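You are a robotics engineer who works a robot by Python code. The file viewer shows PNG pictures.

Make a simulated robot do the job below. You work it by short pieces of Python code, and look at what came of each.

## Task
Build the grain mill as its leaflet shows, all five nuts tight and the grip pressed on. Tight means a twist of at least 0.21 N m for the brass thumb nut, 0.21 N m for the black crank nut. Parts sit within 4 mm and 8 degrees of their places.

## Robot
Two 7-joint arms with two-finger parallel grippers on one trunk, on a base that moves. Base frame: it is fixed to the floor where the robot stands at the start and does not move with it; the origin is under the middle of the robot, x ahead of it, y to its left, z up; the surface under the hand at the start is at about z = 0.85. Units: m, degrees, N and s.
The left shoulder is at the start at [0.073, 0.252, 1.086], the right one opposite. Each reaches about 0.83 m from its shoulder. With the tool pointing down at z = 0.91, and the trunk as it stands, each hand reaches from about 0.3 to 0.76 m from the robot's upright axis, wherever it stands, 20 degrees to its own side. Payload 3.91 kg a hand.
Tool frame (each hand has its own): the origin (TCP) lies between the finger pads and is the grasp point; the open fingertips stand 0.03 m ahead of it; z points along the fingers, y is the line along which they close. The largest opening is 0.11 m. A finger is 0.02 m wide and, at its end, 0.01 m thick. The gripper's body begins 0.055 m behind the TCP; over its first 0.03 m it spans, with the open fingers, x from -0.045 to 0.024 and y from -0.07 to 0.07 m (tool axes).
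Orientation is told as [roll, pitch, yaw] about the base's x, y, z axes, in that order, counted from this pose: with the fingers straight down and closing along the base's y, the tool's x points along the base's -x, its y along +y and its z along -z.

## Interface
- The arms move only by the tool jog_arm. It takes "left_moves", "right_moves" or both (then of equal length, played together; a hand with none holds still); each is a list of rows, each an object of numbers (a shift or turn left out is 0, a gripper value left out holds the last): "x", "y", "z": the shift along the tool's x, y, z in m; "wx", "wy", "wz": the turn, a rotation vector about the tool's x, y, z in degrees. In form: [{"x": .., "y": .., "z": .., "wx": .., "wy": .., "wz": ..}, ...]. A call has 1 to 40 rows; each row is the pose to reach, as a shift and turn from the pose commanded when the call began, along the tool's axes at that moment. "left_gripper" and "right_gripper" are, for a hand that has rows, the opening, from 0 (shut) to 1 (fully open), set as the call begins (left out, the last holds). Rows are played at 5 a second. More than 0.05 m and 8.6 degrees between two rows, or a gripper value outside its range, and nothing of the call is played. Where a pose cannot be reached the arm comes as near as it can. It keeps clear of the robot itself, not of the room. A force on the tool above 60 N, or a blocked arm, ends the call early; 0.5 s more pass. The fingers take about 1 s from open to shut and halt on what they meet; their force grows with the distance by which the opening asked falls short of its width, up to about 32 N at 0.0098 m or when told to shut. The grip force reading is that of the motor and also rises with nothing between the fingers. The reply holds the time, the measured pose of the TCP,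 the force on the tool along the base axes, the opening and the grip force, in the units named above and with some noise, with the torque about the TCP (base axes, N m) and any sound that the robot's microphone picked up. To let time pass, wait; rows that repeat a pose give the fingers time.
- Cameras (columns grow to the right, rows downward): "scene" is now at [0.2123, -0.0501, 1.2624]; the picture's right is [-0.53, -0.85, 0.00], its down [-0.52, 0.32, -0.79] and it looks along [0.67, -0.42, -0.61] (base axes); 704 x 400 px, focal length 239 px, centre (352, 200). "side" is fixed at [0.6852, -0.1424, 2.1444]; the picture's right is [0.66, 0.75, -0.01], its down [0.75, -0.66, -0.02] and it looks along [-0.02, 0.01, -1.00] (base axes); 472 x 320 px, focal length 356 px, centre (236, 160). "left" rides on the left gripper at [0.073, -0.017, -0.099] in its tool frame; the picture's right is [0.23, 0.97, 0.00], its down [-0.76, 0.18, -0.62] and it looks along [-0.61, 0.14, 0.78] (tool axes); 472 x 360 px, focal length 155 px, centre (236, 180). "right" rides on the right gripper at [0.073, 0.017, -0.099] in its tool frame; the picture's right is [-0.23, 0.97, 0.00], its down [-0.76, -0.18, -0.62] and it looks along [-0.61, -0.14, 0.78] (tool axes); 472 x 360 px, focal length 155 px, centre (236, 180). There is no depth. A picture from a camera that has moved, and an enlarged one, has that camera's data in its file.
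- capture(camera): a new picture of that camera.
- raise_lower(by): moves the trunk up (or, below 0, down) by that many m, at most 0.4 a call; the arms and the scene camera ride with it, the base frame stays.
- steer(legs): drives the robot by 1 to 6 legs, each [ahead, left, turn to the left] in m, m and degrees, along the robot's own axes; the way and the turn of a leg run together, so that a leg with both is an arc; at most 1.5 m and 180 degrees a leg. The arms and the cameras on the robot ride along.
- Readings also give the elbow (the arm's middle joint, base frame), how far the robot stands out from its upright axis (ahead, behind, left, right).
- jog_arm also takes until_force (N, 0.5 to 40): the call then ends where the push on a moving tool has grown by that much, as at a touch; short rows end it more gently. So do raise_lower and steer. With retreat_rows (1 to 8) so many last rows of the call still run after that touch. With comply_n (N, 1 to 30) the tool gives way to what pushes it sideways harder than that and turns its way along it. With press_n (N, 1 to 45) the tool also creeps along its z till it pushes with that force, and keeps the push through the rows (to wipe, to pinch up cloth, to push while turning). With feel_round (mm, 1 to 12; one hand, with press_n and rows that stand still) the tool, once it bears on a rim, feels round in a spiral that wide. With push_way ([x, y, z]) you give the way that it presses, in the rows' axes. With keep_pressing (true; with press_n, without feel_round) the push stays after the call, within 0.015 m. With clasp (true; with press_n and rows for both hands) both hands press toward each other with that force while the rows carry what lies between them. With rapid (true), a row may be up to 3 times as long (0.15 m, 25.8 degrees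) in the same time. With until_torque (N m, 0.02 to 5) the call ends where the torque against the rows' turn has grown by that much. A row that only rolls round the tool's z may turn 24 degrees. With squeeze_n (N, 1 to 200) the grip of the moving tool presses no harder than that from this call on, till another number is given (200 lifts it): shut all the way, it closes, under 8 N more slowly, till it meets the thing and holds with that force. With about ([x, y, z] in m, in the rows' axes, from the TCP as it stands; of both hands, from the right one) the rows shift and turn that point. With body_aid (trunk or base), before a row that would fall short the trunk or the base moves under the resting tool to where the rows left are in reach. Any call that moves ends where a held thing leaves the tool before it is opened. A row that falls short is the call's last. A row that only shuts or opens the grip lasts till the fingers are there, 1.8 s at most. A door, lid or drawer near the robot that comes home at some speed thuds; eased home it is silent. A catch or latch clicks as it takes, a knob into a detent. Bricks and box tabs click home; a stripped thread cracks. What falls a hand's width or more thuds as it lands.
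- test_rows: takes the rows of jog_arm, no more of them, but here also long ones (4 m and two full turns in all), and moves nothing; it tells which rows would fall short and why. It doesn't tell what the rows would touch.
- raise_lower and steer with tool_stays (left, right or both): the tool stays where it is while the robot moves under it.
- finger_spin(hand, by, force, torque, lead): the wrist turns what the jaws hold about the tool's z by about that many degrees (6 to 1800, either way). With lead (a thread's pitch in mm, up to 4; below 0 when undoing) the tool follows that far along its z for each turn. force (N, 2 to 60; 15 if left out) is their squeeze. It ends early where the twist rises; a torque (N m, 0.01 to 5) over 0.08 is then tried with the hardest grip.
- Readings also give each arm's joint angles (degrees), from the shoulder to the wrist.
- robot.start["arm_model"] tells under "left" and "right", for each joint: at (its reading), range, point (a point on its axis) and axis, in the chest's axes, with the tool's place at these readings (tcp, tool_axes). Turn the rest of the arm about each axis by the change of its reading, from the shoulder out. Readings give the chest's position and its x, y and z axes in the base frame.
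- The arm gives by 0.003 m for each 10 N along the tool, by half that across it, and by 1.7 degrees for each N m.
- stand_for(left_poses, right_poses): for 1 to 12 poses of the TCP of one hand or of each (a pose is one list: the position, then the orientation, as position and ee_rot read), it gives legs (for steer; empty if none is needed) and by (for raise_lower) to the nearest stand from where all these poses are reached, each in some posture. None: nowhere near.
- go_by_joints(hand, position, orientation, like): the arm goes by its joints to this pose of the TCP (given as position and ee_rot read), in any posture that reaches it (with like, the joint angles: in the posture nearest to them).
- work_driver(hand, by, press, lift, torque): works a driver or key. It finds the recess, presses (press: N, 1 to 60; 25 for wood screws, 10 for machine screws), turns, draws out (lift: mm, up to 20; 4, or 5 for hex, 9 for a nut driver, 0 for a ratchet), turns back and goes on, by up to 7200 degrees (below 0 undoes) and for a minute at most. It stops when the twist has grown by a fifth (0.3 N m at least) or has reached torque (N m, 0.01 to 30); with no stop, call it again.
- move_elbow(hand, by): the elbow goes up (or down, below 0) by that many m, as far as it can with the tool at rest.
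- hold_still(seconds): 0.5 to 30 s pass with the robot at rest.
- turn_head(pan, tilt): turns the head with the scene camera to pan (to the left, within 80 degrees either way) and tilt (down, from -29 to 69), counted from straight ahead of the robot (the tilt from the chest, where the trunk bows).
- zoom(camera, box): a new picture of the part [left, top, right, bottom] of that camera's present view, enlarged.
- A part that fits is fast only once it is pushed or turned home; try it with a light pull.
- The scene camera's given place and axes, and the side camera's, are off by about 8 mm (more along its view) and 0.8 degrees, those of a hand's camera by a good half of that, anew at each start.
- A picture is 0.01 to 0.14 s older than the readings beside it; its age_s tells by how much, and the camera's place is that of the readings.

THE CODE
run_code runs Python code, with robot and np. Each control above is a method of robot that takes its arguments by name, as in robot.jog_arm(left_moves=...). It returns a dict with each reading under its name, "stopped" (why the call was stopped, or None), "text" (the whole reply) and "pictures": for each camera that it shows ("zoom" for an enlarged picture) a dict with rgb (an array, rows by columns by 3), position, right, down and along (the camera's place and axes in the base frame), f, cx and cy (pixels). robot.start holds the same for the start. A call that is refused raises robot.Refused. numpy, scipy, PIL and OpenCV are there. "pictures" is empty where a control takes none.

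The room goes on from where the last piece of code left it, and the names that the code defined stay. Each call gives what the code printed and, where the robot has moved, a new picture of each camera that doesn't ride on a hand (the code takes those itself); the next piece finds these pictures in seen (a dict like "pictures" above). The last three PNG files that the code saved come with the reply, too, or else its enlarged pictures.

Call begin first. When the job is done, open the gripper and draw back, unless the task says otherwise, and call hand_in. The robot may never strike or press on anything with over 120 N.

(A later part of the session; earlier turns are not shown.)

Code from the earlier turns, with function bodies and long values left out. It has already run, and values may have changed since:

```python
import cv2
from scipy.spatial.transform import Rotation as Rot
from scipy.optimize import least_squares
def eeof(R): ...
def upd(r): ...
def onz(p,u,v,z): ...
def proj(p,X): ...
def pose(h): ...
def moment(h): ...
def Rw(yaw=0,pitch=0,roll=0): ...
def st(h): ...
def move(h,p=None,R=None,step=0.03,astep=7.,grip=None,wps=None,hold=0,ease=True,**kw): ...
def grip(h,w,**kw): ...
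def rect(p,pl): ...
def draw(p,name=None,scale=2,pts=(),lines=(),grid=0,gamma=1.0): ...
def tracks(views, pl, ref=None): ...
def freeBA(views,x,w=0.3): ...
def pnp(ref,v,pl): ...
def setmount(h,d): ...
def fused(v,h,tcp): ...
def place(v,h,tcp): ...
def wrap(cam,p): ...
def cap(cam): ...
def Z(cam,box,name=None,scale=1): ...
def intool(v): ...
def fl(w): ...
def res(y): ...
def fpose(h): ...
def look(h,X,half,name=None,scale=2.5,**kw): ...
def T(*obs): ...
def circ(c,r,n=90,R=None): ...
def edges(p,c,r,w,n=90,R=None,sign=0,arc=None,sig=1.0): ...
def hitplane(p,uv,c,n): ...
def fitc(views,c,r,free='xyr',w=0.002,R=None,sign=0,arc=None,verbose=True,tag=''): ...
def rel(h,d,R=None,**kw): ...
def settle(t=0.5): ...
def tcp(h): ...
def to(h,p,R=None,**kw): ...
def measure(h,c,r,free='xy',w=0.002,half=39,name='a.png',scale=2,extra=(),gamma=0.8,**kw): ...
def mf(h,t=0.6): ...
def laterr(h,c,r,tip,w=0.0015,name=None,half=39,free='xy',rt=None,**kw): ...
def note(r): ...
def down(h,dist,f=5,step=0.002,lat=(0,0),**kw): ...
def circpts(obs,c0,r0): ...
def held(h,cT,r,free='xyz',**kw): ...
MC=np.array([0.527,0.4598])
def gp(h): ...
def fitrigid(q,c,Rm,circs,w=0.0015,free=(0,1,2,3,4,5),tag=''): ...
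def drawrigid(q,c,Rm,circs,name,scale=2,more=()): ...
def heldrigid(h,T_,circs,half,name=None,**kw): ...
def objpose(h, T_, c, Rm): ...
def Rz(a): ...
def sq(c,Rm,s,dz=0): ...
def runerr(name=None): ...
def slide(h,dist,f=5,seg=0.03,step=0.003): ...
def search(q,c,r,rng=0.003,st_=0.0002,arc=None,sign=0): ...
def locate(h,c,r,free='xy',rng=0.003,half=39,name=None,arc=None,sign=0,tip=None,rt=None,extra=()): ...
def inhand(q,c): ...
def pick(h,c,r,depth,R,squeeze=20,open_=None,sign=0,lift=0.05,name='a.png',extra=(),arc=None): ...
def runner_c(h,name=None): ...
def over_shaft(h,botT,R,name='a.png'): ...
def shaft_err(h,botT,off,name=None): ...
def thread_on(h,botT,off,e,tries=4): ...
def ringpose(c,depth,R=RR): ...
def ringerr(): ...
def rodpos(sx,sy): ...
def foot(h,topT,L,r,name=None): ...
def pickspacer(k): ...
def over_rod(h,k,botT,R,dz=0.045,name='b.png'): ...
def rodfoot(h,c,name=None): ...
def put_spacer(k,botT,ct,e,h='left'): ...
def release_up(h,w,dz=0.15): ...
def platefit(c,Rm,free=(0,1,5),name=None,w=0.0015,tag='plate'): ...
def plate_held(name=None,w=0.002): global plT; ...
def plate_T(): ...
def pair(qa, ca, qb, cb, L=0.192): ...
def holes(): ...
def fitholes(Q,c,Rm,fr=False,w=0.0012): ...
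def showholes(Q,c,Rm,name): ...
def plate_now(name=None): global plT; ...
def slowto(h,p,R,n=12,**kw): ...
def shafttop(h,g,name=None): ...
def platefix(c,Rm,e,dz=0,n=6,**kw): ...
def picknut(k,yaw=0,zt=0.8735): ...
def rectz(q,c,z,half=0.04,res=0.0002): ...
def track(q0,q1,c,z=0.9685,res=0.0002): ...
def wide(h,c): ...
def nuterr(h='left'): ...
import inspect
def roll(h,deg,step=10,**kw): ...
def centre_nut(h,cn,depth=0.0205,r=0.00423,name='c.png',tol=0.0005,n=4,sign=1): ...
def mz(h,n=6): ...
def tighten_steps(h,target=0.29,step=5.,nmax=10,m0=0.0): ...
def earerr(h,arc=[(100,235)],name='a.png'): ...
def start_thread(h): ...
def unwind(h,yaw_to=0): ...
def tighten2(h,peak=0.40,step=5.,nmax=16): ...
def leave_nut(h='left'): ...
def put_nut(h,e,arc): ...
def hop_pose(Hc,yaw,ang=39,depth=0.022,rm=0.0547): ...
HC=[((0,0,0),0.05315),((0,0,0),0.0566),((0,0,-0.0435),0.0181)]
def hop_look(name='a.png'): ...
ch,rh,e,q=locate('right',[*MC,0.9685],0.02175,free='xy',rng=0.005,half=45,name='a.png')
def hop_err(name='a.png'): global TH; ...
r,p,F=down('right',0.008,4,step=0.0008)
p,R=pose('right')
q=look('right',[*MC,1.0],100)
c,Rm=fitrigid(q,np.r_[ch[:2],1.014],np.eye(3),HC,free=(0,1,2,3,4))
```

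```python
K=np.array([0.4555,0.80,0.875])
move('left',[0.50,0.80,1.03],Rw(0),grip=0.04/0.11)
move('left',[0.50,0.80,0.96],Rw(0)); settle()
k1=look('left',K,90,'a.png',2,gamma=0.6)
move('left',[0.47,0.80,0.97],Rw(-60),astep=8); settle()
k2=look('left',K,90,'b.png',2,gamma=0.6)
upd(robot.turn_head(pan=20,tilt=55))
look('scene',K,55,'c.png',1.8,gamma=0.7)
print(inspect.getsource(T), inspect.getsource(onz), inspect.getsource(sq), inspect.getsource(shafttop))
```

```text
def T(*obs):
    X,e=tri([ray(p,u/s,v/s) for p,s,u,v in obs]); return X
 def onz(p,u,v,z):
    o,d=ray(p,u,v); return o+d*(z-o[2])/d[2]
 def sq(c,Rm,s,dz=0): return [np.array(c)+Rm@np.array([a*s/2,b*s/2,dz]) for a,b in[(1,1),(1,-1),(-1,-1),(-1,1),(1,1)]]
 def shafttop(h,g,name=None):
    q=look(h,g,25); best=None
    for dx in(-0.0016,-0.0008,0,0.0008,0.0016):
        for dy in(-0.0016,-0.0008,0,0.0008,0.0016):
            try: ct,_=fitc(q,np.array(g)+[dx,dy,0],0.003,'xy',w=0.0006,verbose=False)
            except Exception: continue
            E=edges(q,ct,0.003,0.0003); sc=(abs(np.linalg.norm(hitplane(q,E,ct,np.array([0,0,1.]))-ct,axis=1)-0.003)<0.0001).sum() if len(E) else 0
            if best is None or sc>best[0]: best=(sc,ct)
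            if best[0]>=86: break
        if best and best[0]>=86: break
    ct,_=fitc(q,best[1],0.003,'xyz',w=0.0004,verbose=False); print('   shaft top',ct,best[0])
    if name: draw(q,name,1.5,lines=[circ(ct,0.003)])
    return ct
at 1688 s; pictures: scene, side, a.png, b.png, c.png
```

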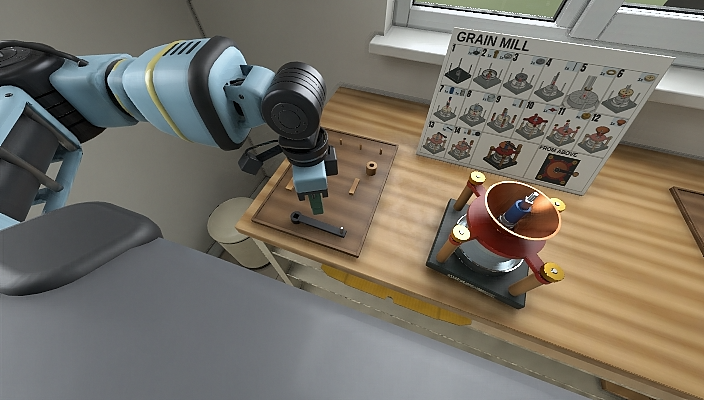

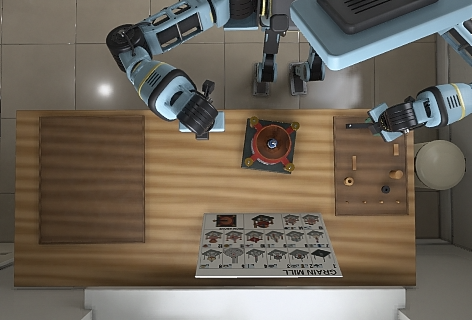

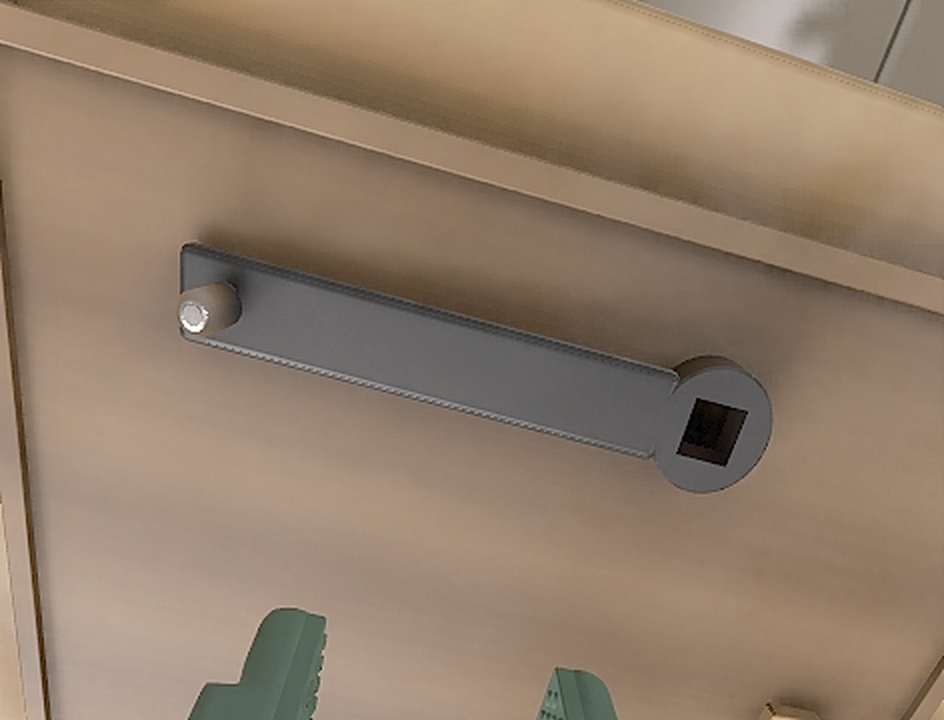

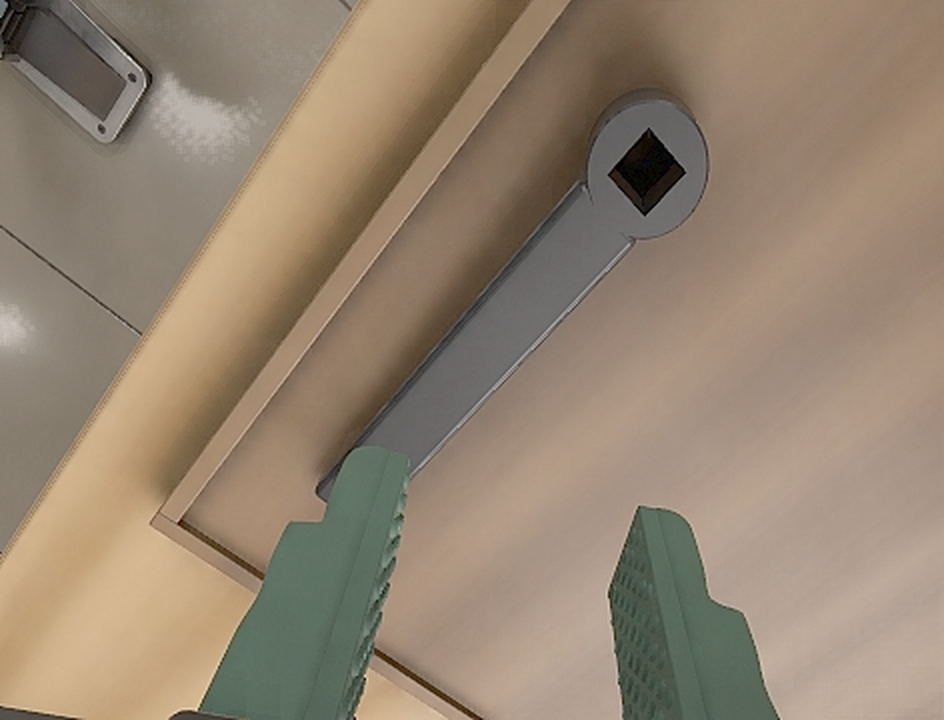

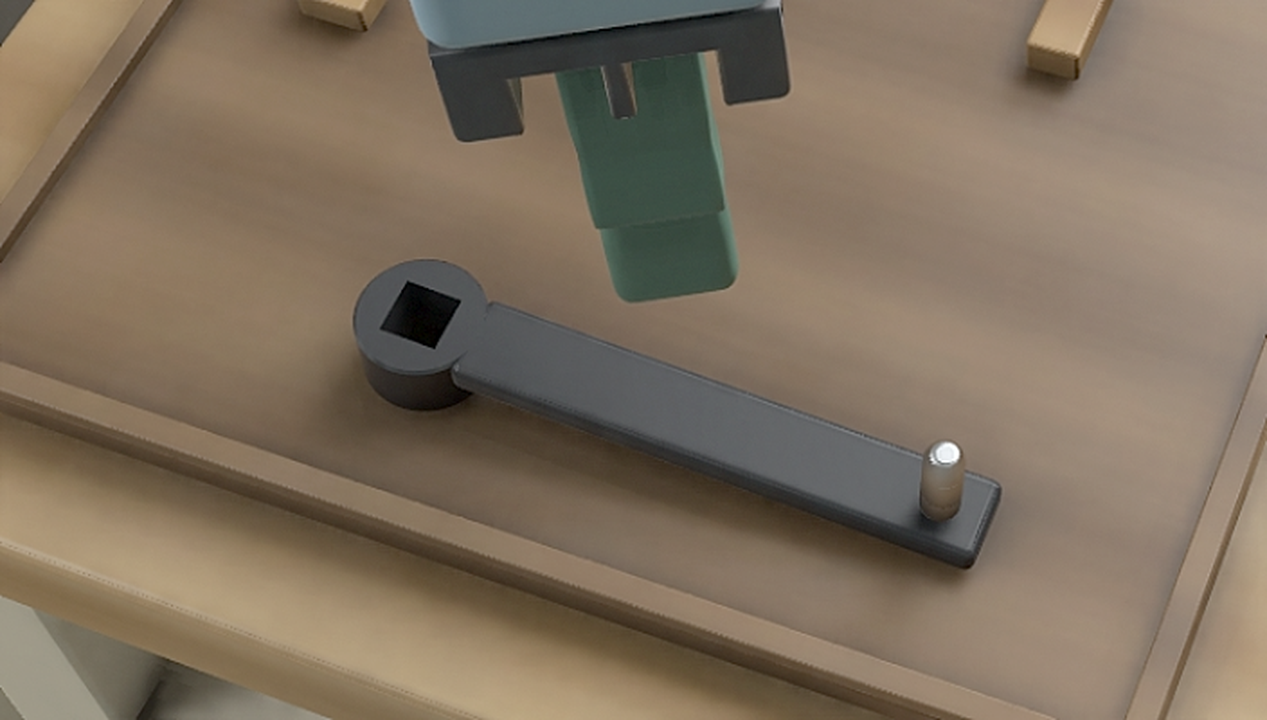

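```python
cs=[T((k1,2,*a),(k2,2,*b)) for a,b in [((697,398),(608,173)),((748,410),(649,127)),((726,466),(686,172)),((676,455),(645,216))]]
cs=np.array(cs); print(cs, cs.mean(0), [np.linalg.norm(cs[i]-cs[i-1]).round(5) for i in range(4)])
move('left',[0.52,0.76,0.95],Rw(-20),astep=8); settle()
k3=look('left',[0.46,0.78,0.87],100,'a.png',2,gamma=0.6)
move('left',[0.47,0.69,0.96],Rw(-80),astep=8); settle()
k4=look('left',[0.46,0.78,0.87],100,'b.png',2,gamma=0.6); st('left')
```

```text
[[0.4512 0.849  0.873 ]
 [0.4509 0.8605 0.874 ]
 [0.4625 0.8606 0.8747]
 [0.4629 0.8491 0.8735]] [0.4569 0.8548 0.8738] [np.float64(0.01175), np.float64(0.01148), np.float64(0.0116), np.float64(0.01157)]
left p [0.4703 0.6916 0.9593] rpy [  0.2   0.3 -79.7] F [ 0.5 -0.2  0.5] M [ 0.02  0.04 -0.02] w 0.0399 gf 0.0 j [113.1, 28.8, -92.5, 116.3, 88.2, -88.1, 6.9]
at 1693 s; pictures: scene, side, a.png, b.png
```

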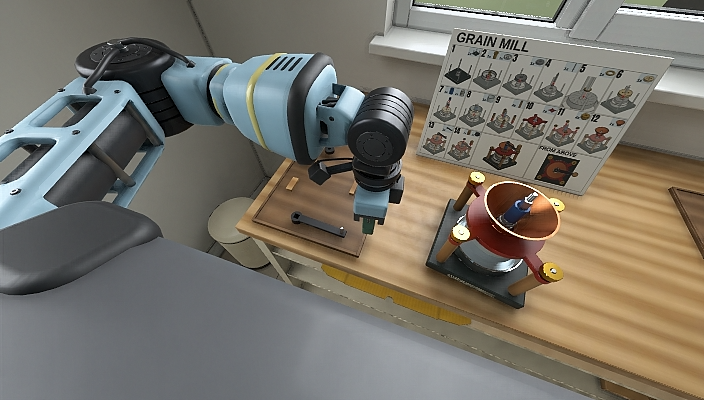

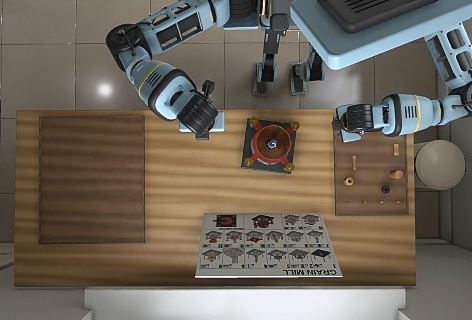

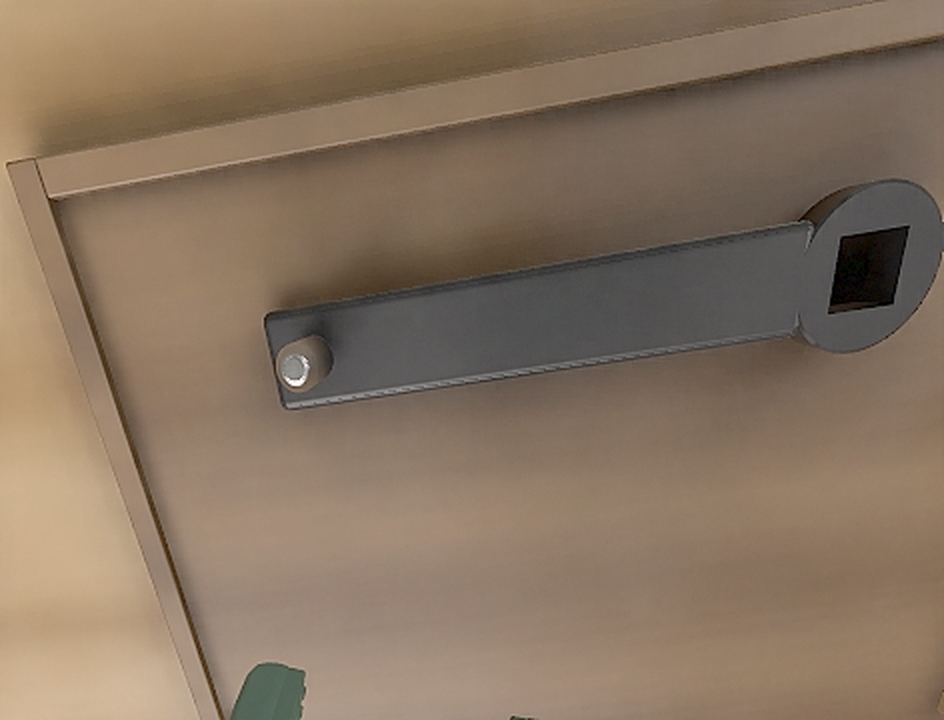

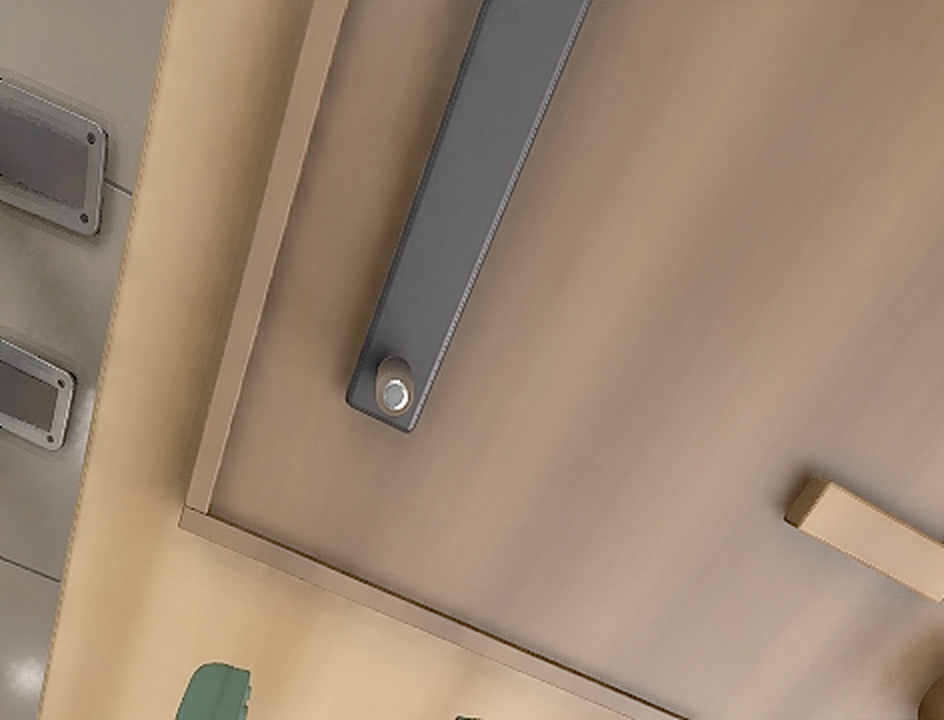

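```python
pin=T((k1,2,193,316),(k3,2,293,369),(k4,2,395,395))
e1_=T((k1,2,183,245),(k3,2,264,313),(k4,2,346,402)); e2_=T((k1,2,180,337),(k3,2,283,409),(k4,2,412,434))
cs=np.array([T((k1,2,*a),(k2,2,*b),(k3,2,*c_)) for a,b,c_ in [((697,398),(608,173),(841,237)),((748,410),(649,127),(909,226)),((726,466),(686,172),(894,303)),((676,455),(645,216),(828,314))]])
hub=cs.mean(0); en=(e1_+e2_)/2
print('pin',pin,'ends',e1_,e2_,'hub',hub); print(cs)
d=en-hub; L=np.linalg.norm(d); print(L,'yaw',np.degrees(np.arctan2(d[1],d[0])),'tilt',np.degrees(np.arcsin(-d[2]/L)))
ux=d/L; uy=np.cross([0,0,1],ux); uy/=np.linalg.norm(uy); uz=np.cross(ux,uy); RK=np.c_[ux,uy,uz]
print('pin in crank frame',RK.T@(pin-hub)*1000)
```

```text
pin [0.457  0.7475 0.8949] ends [0.4491 0.7404 0.8745] [0.4651 0.7405 0.8749] hub [0.4563 0.8546 0.8752]
[[0.4506 0.8489 0.8744]
 [0.4504 0.8602 0.8755]
 [0.4618 0.8603 0.8762]
 [0.4623 0.8489 0.8748]]
0.11410874295136621 yaw -89.57425764865609 tilt 0.24012063076978177
pin in crank frame [106.9801  -0.0682  20.115 ]
at 1693 s; pictures: none, as the robot has not moved
```

```python
move('left',[0.46,0.79,0.98],Rw(0),astep=8,grip=0.0)
move('left',[0.435,0.80,0.935],Rw(0)); settle()
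k5=look('left',[0.457,0.80,0.875],85,'a.png',2.5,gamma=0.6); st('left')
k6=look('scene',[0.457,0.80,0.875],40,'b.png',1.8,gamma=0.7)
```

```text
left p [0.4349 0.7998 0.9364] rpy [0.3 0.2 0.2] F [-0.2  0.5 -0.5] M [-0.01 -0.01 -0.01] w 0.0001 gf 24.4 j [111.2, 50.0, -95.0, 130.2, 84.3, -86.1, 79.8]
at 1698 s; pictures: scene, side, a.png, b.png
```

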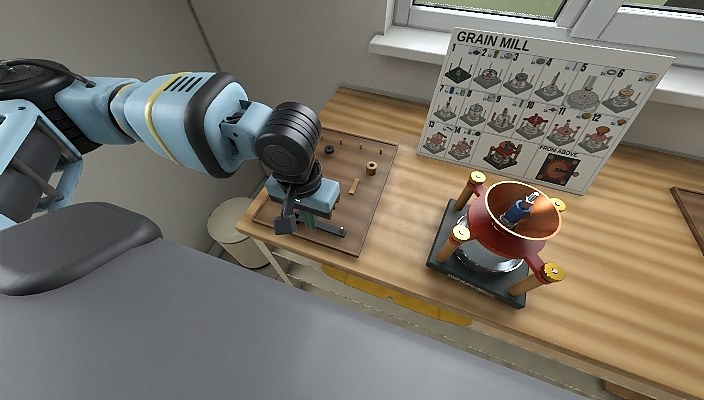

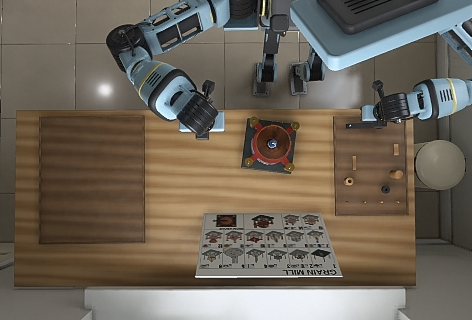

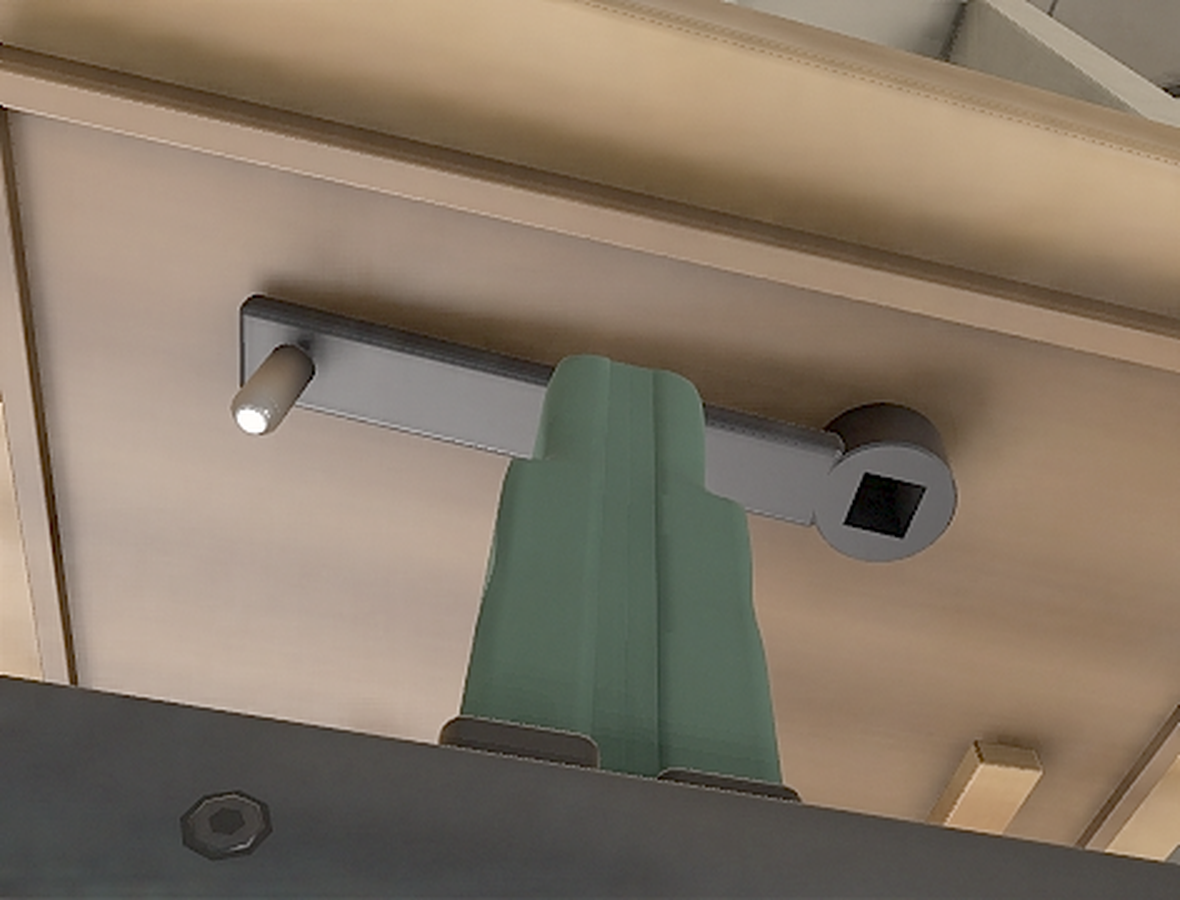

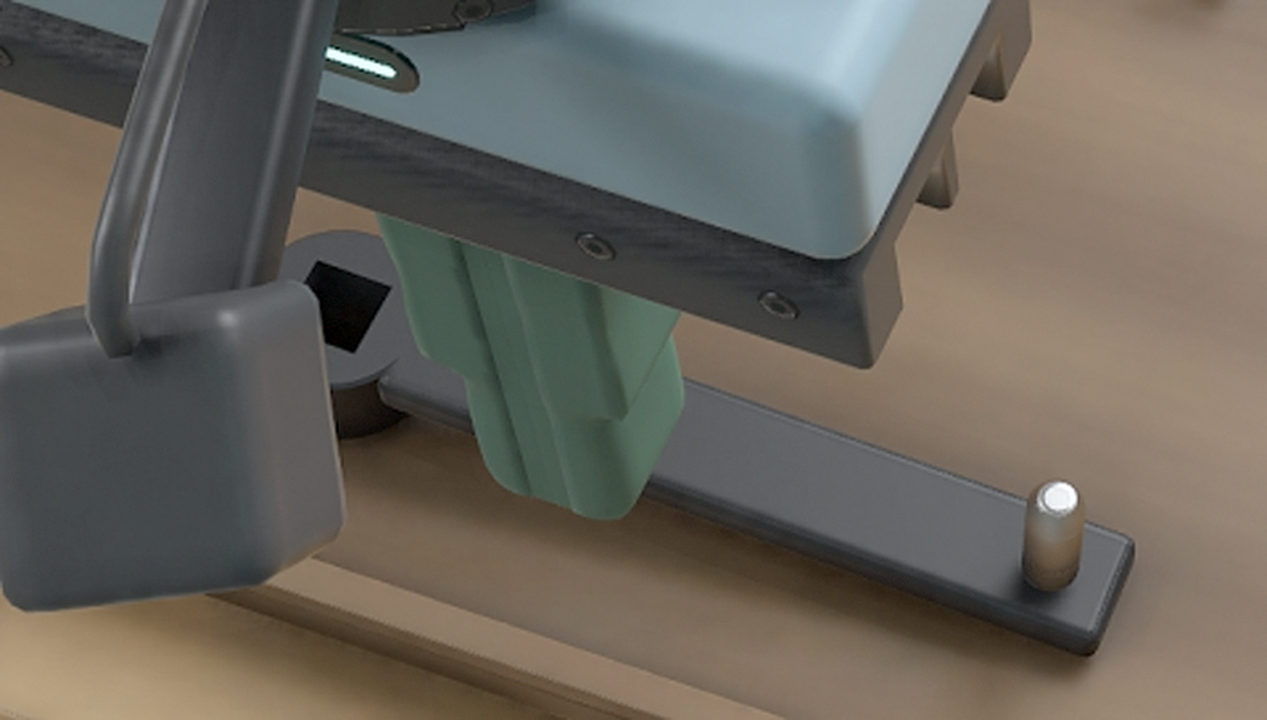

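```python
pin=T((k1,2,193,316),(k3,2,293,369),(k4,2,395,395),(k5,2.5,252,420))
cs=np.array([T((k1,2,*a),(k2,2,*b),(k3,2,*c_),(k5,2.5,*d_)) for a,b,c_,d_ in [((697,398),(608,173),(841,237),(865,473)),((748,410),(649,127),(909,226),(927,486)),((726,466),(686,172),(894,303),(904,538)),((676,455),(645,216),(828,314),(843,524))]])
hub=cs.mean(0); print(pin,hub); print(cs)
# pin base and arm end in k5 / k1
pb=T((k1,2,219,303),(k3,2,309,360),(k4,2,394,376),(k5,2.5,291,366)); print('pin base',pb)
ec=T((k1,2,185,251),(k3,2,268,319),(k5,2.5,246,316)); print('end top corner',ec)
def crank_lines(hub,RK,L=0.118,W=0.0183,pl=0.1085,ph=0.019):
    f=lambda *v: hub+RK@np.array(v)
    return [circ(hub,0.0138,R=RK),sq(hub,RK,0.0115),[f(0.01,W/2,0),f(L,W/2,0),f(L,-W/2,0),f(0.01,-W/2,0)],circ(f(pl,0,0),0.0045,R=RK),circ(f(pl,0,ph),0.003,R=RK),circ(f(0,0,-0.0175),0.0138,R=RK)]
d=pb-hub; L=np.linalg.norm(d); print(L,'yaw',np.degrees(np.arctan2(d[1],d[0])),'tilt',np.degrees(np.arcsin(-d[2]/L)))
ux=d/L; uy=np.cross([0,0,1],ux); uy/=np.linalg.norm(uy); uz=np.cross(ux,uy); RK=np.c_[ux,uy,uz]
print('pin in crank frame',RK.T@(pin-hub)*1000)
draw(k5,'a.png',2.5,lines=crank_lines(hub,RK),gamma=0.6); draw(k3,'b.png',2.5,lines=crank_lines(hub,RK),gamma=0.6)
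```

```text
[0.4578 0.746  0.8863] [0.4563 0.8547 0.8747]
[[0.4506 0.8489 0.8743]
 [0.4504 0.8604 0.875 ]
 [0.4619 0.8605 0.8755]
 [0.4623 0.849  0.8741]]
pin base [0.4578 0.747  0.867 ]
end top corner [0.4503 0.7392 0.8663]
0.10794824179285985 yaw -89.20595316250031 tilt 4.06905804794025
pin in crank frame [107.6122   0.0234  19.2944]
at 1698 s; pictures: a.png, b.png
```

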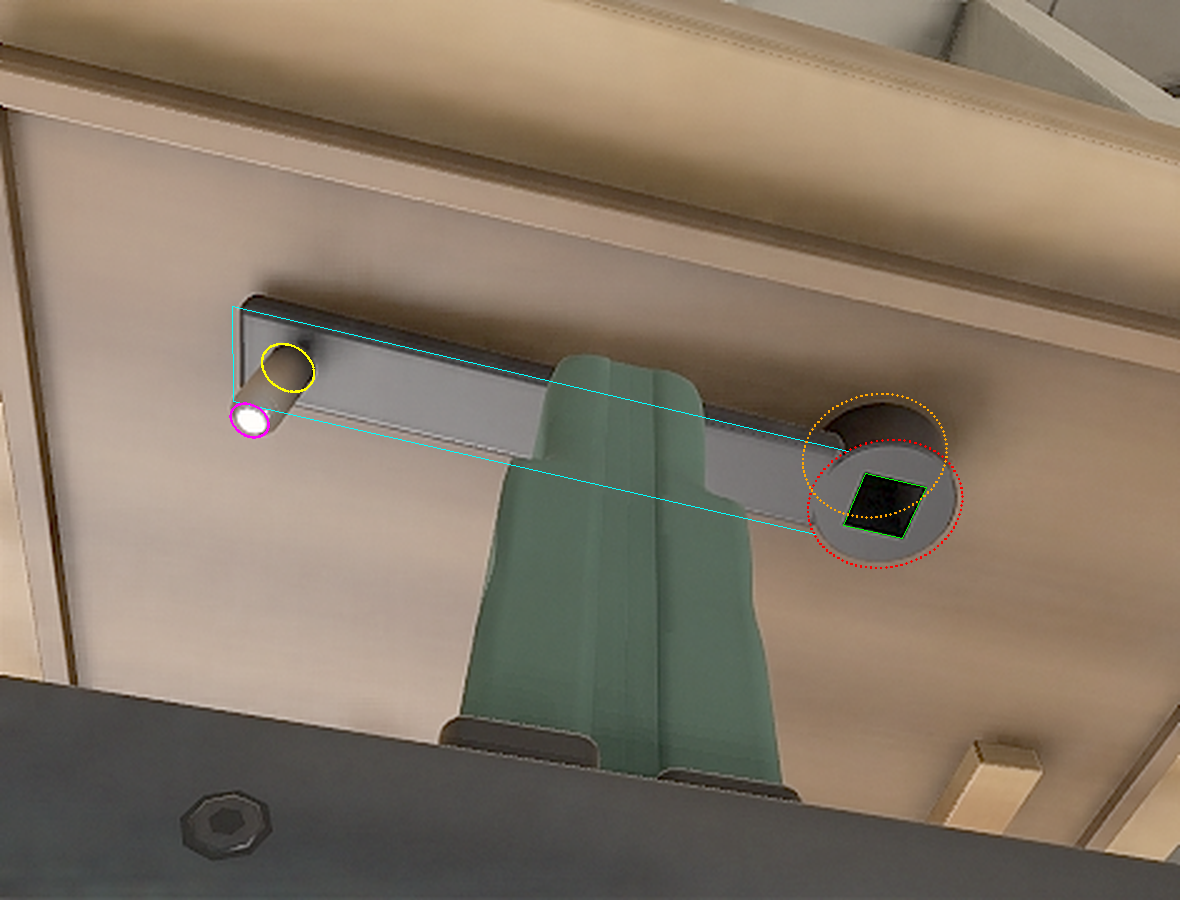

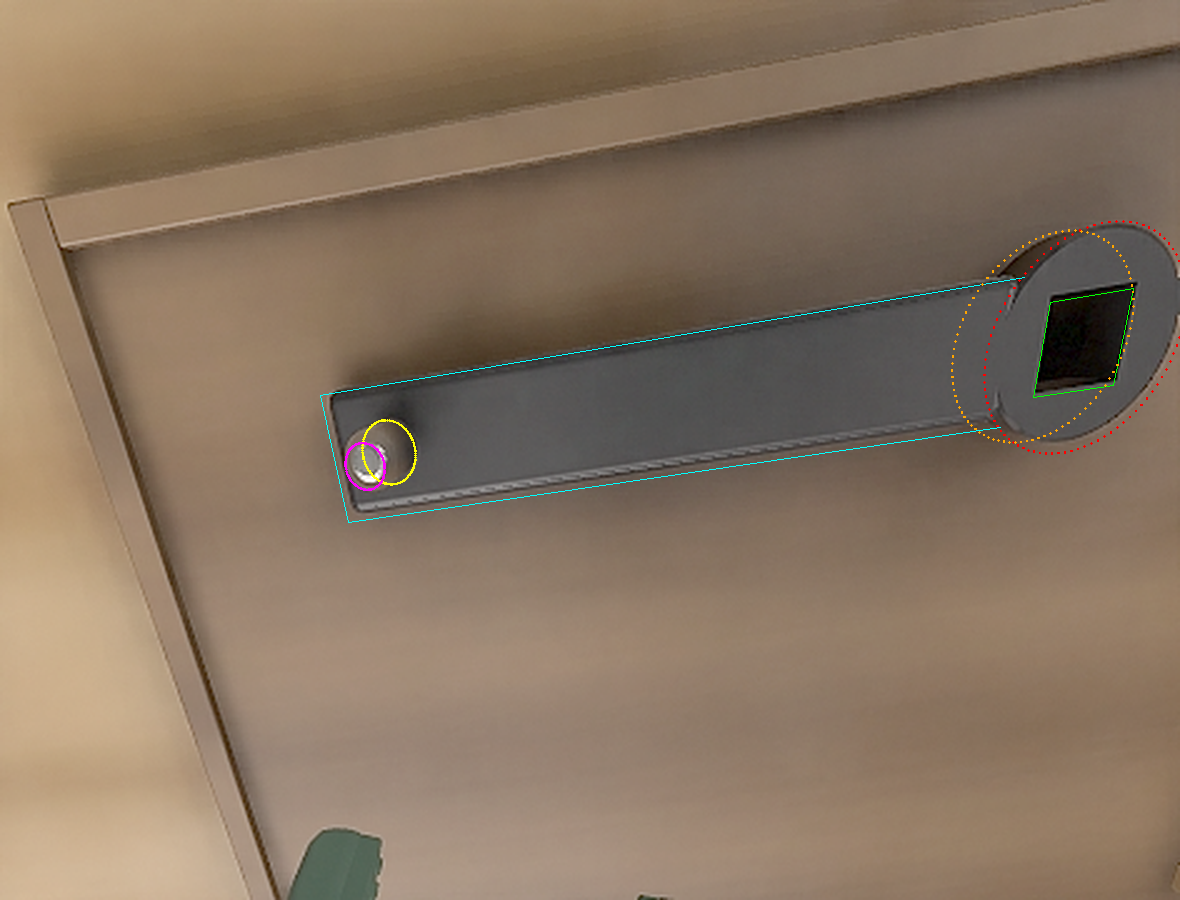

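```python
def crank_lines(hub,RK,L=0.1165,W=0.0172,pl=0.1076,ph=0.0193):
    f=lambda *v: hub+RK@np.array(v)
    return [circ(hub,0.0128,R=RK),sq(hub,RK,0.0115),[f(0.01,W/2,0),f(L,W/2,0),f(L,-W/2,0),f(0.01,-W/2,0)],circ(f(pl,0,0),0.0045,R=RK),circ(f(pl,0,ph),0.003,R=RK),circ(f(0,0,-0.0165),0.0128,R=RK)]
def crankR(yaw,tilt):
    y,t=np.radians([yaw,tilt]); ux=np.array([np.cos(y)*np.cos(t),np.sin(y)*np.cos(t),-np.sin(t)]); uy=np.array([-np.sin(y),np.cos(y),0]); return np.c_[ux,uy,np.cross(ux,uy)]
RK=crankR(-89.25,4.2)
Rg=np.c_[-RK[:,0],RK[:,1],-RK[:,2]]; print(eeof(Rg),np.linalg.det(Rg))
pg=hub+RK@np.array([0.042,0,0.03-0.0105])
rel('left',[0.01,0,0.04],grip=0.034/0.11)
move('left',pg+RK[:,2]*0.045,Rg,astep=8); settle()
q=look('left',hub+RK[:,0]*0.03,75,'a.png',2,lines=crank_lines(hub,RK),gamma=0.6); st('left')
```

```text
[  0.     4.2  -89.25] 1.0
left p [0.455  0.8076 0.9355] rpy [  0.3   4.  -89.3] F [0.7 0.3 0.4] M [-0.01 -0.01  0.01] w 0.0341 gf 0.1 j [112.7, 47.9, -96.9, 125.8, 84.0, -88.1, -11.9]
at 1702 s; pictures: scene, side, a.png
```

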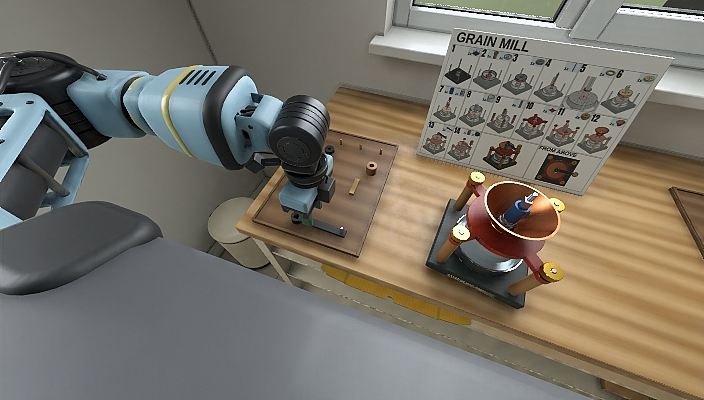

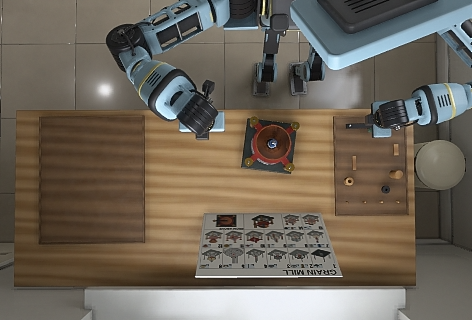

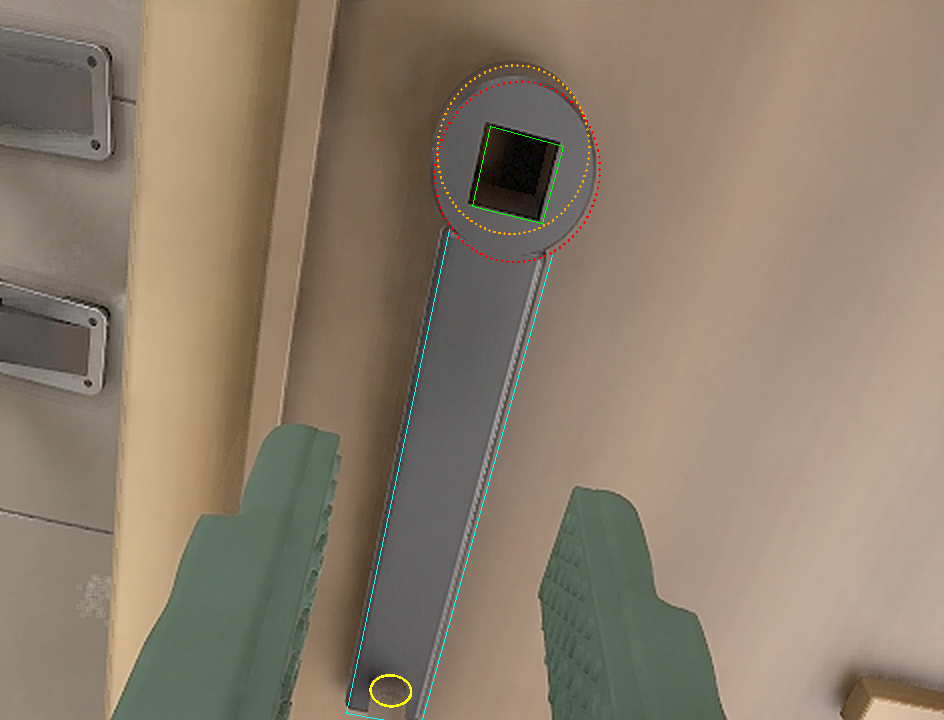

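```python
def edgefit(q,c,Rm,pts,tans,free=(0,1,2,3,4,5),ws=(0.0015,0.0008,0.0004,0.0004),signs=None,verbose=True,prior=None):
    g=np.sqrt(q['rgb'].astype(np.float32).mean(2)/255); g=cv2.GaussianBlur(g,(0,0),0.9)
    x=np.zeros(6); idx=list(free); pts=np.array(pts); tans=np.array(tans)
    def P(x): return np.array(c)+x[:3],Rot.from_rotvec(x[3:]).as_matrix()@Rm
    for w in ws:
        cc,Rr=P(x); X=cc+pts@Rr.T; uv=proj(q,X); t=proj(q,X+tans@Rr.T*1e-4)-uv; t/=np.linalg.norm(t,axis=1)[:,None]; n=np.c_[t[:,1],-t[:,0]]
        ppm=q['f']/np.linalg.norm(X-q['position'],axis=1); s=np.linspace(-1,1,41)[None,:]*(w*ppm+1.5)[:,None]
        U=(uv[:,None,:]+s[...,None]*n[:,None,:]-0.5).astype(np.float32); v=cv2.remap(g,U[...,0],U[...,1],cv2.INTER_LINEAR,borderMode=cv2.BORDER_REPLICATE)
        d=np.gradient(v,axis=1)/np.gradient(s,axis=1); d=np.abs(d); j=d[:,1:-1].argmax(1)+1; ii=np.arange(len(j))
        a,b,c_=d[ii,j-1],d[ii,j],d[ii,j+1]; off=np.clip(0.5*(a-c_)/(a-2*b+c_-1e-9),-1,1); sj=s[ii,j]+off*(s[:,1]-s[:,0])
        ok=(b>0.004)&(uv[:,0]>3)&(uv[:,1]>3)&(uv[:,0]<g.shape[1]-3)&(uv[:,1]<g.shape[0]-3); E=uv+sj[:,None]*n
        def res(y):
            z=x.copy(); z[idx]=y; cc,Rr=P(z); r=(((proj(q,cc+pts@Rr.T)-E)*n).sum(1)/ppm*1000)[ok]
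            return r
        sol=least_squares(res,x[idx],loss='soft_l1',f_scale=0.1,x_scale=0.001); sol=least_squares(res,sol.x,loss='cauchy',f_scale=0.08,x_scale=0.001); x[idx]=sol.x
    cc,Rr=P(x)
    if verbose: print('   fit c',cc,'rpy',Rot.from_matrix(Rr).as_euler('xyz',degrees=True).round(2),'n',ok.sum(),'med %.2f'%np.median(abs(sol.fun)))
    return cc,Rr
def seg(a,b,n):
    a,b=np.array(a,float),np.array(b,float); return [(a+(b-a)*(i+.5)/n,(b-a)/np.linalg.norm(b-a)) for i in range(n)]
def arcp(c,r,lo,hi,n):
    return [(np.array(c)+r*np.array([np.cos(a),np.sin(a),0]),np.array([-np.sin(a),np.cos(a),0])) for a in np.radians(np.linspace(lo,hi,n))]
def sqp(s,z=0,n=12,m=0.85):
    h=s/2; o=[]
    for a,b in [((h,-h*m),(h,h*m)),((-h,-h*m),(-h,h*m)),((-h*m,h),(h*m,h)),((-h*m,-h),(h*m,-h))]: o+=seg([*a,z],[*b,z],n)
    return o
KM=sqp(0.0115)
def fit_crank(q,hub,RK,free=(0,1,5),M=None,**kw):
    M=KM if M is None else M
    return edgefit(q,hub,RK,[m[0] for m in M],[m[1] for m in M],free,**kw)
def crank_look(name='a.png',half=60):
    q=look('left',hub,39); h2,R2=fit_crank(q,hub,RK,(0,1))
    p,R=q['tcp']; e=h2+RK@np.array([0.042,0,0.03-0.0105])-p; print('   err tool',(R.T@e*1000).round(2))
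    if name: draw(q,name,2,lines=crank_lines(h2,RK),gamma=0.6)
    return h2,e
hub,e=crank_look(None)
rel('left',e+RK[:,2]*0.015,Rg,step=0.01); settle()
hub,e=crank_look(None)
r,p,F=down('left',-e[2],3,step=0.002,lat=e[:2])
hub,e=crank_look()
for i in range(3):
    if abs(Rg[:,1]@e)<0.0007 and abs(e[2])<0.001: break
    rel('left',e*0.8,Rg); settle(); hub,e=crank_look()
st('left')
look('scene',hub+RK[:,0]*0.04,40,'b.png',1.5,gamma=0.7)
```

```text
fit c [0.4555 0.8551 0.8747] rpy [  0.     4.2  -89.25] n 48 med 0.12
   err tool [ 0.61  0.6  45.06]
   fit c [0.4562 0.8558 0.8747] rpy [  0.     4.2  -89.25] n 48 med 0.11
   err tool [ 0.59 -0.72 15.19]
   down: stopped False tcp [0.4558 0.8134 0.8919] F [ 0.5  0.2 -0.2] M [0.04 0.02 0.  ]
   fit c [0.4557 0.8552 0.8747] rpy [  0.     4.2  -89.25] n 48 med 0.13
   err tool [-1.51  0.47  0.67]
left p [0.4551 0.8125 0.8915] rpy [ -0.5   4.4 -89.2] F [ 0.  -0.4  0.5] M [0.04 0.02 0.  ] w 0.0341 gf 0.1 j [107.7, 47.8, -99.6, 123.8, 78.1, -84.9, -12.8]
at 1707 s; pictures: scene, side, a.png, b.png
```

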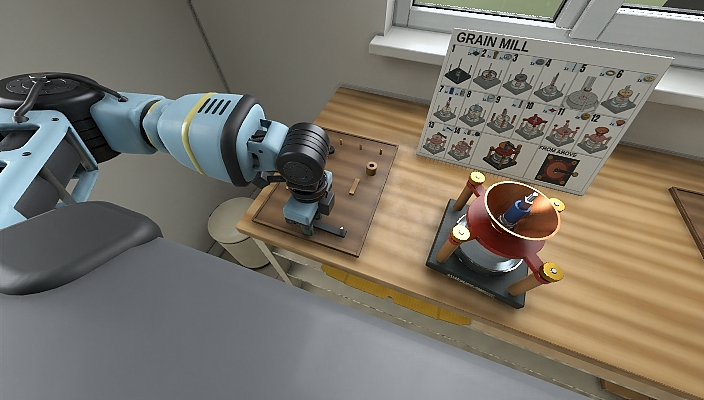

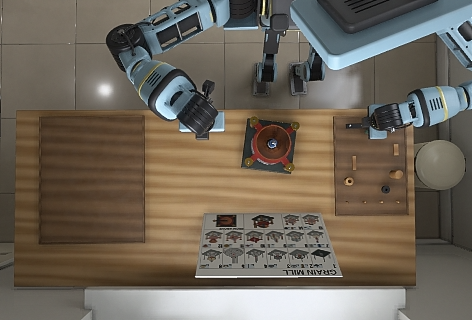

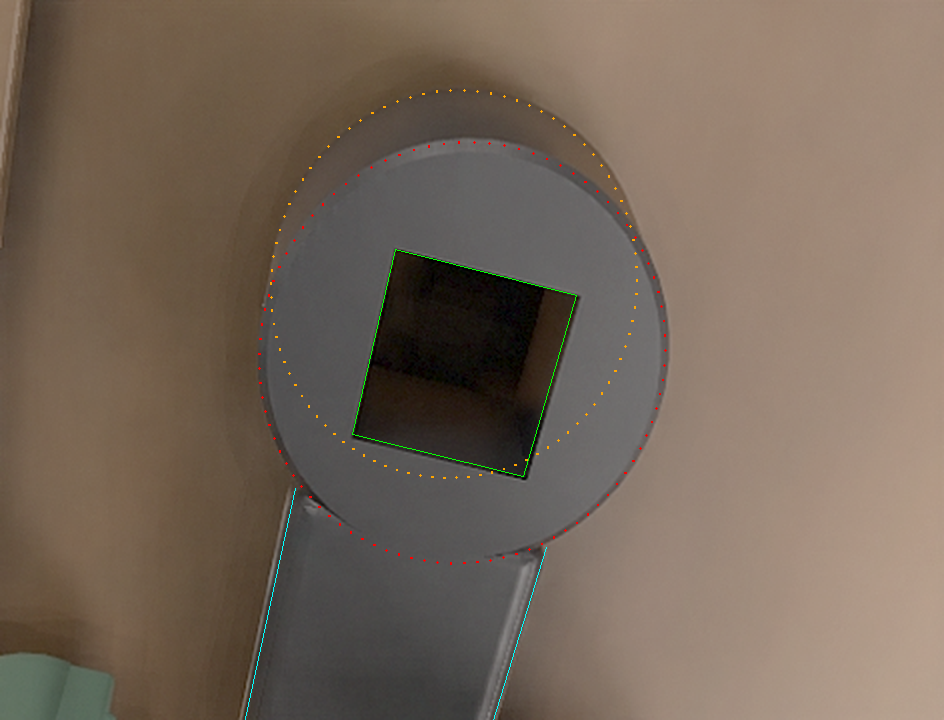

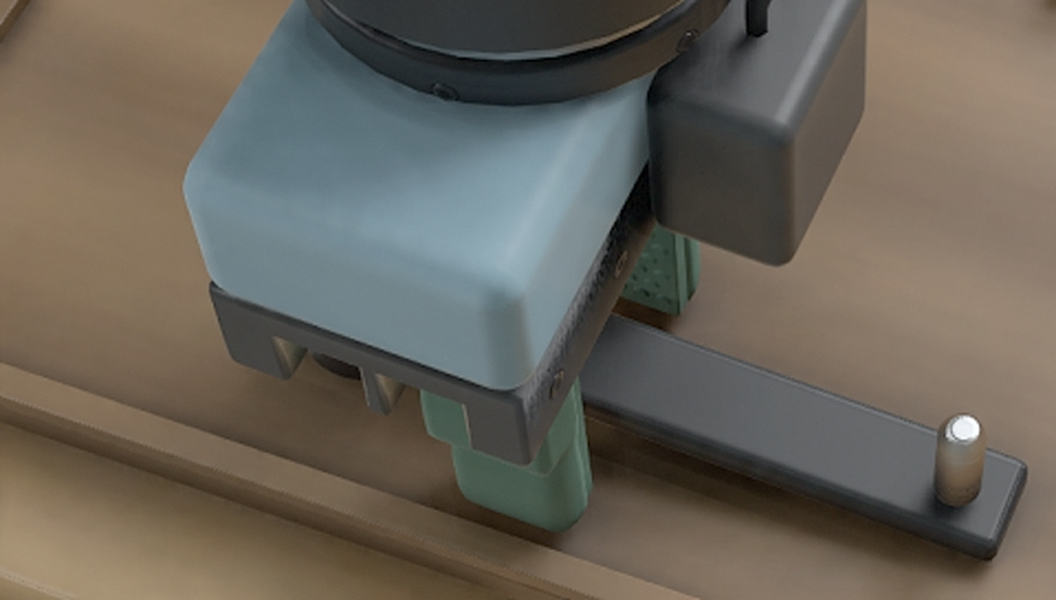

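```python
KM=sqp(0.01172)
grip('left',0,squeeze_n=30); settle(); st('left')
q=look('left',hub,39); h2,R2=fit_crank(q,hub,RK,(0,1,5)); p,R=q['tcp']; TK=(R.T@(h2-p),R.T@R2); print(TK[0]*1000)
w0=look('left',hub+RK[:,0]*0.035,100,'a.png',2,lines=crank_lines(h2,R2),gamma=0.6)
slowto('left',p+[0,0,0.04],pose('left')[1],n=12); st('left'); print(mf('left',1))
p,R=tcp('left'); w1=look('left',p+R@(TK[0]+TK[1][:,0]*0.035),100,'b.png',2,lines=crank_lines(p+R@TK[0],R@TK[1]),gamma=0.6)
q=look('left',p+R@TK[0],39); h2,R2=fit_crank(q,p+R@TK[0],R@TK[1],(0,1,2,5)); p,R=q['tcp']; print(R.T@(h2-p)*1000)
look('scene',p+R@(TK[0]+TK[1][:,0]*0.05),50,'c.png',1.5,gamma=0.7)
```

```text
left p [0.4551 0.8125 0.8916] rpy [ -0.5   4.3 -89.2] F [-0.6  0.3  0. ] M [-0.01 -0.02 -0.01] w 0.0172 gf 31.9 j [107.7, 47.8, -99.6, 123.8, 78.1, -84.9, -12.9]
   fit c [0.4549 0.8551 0.8747] rpy [  0.     4.2  -89.23] n 48 med 0.03
[40.3279 -0.2272 20.366 ]
left p [0.4569 0.8121 0.9315] rpy [ -0.5   4.4 -89.2] F [ 0.1 -0.  -0.5] M [-0.01  0.02 -0.01] w 0.0172 gf 32.5 j [113.1, 48.3, -97.7, 125.4, 84.2, -87.8, -12.7]
[ 0.0386  0.047  -0.54  ]
   fit c [0.456  0.855  0.9154] rpy [  0.     4.23 -89.22] n 48 med 0.02
[40.5905 -0.3427 19.4641]
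at 1712 s; pictures: scene, side, a.png, b.png, c.png
```

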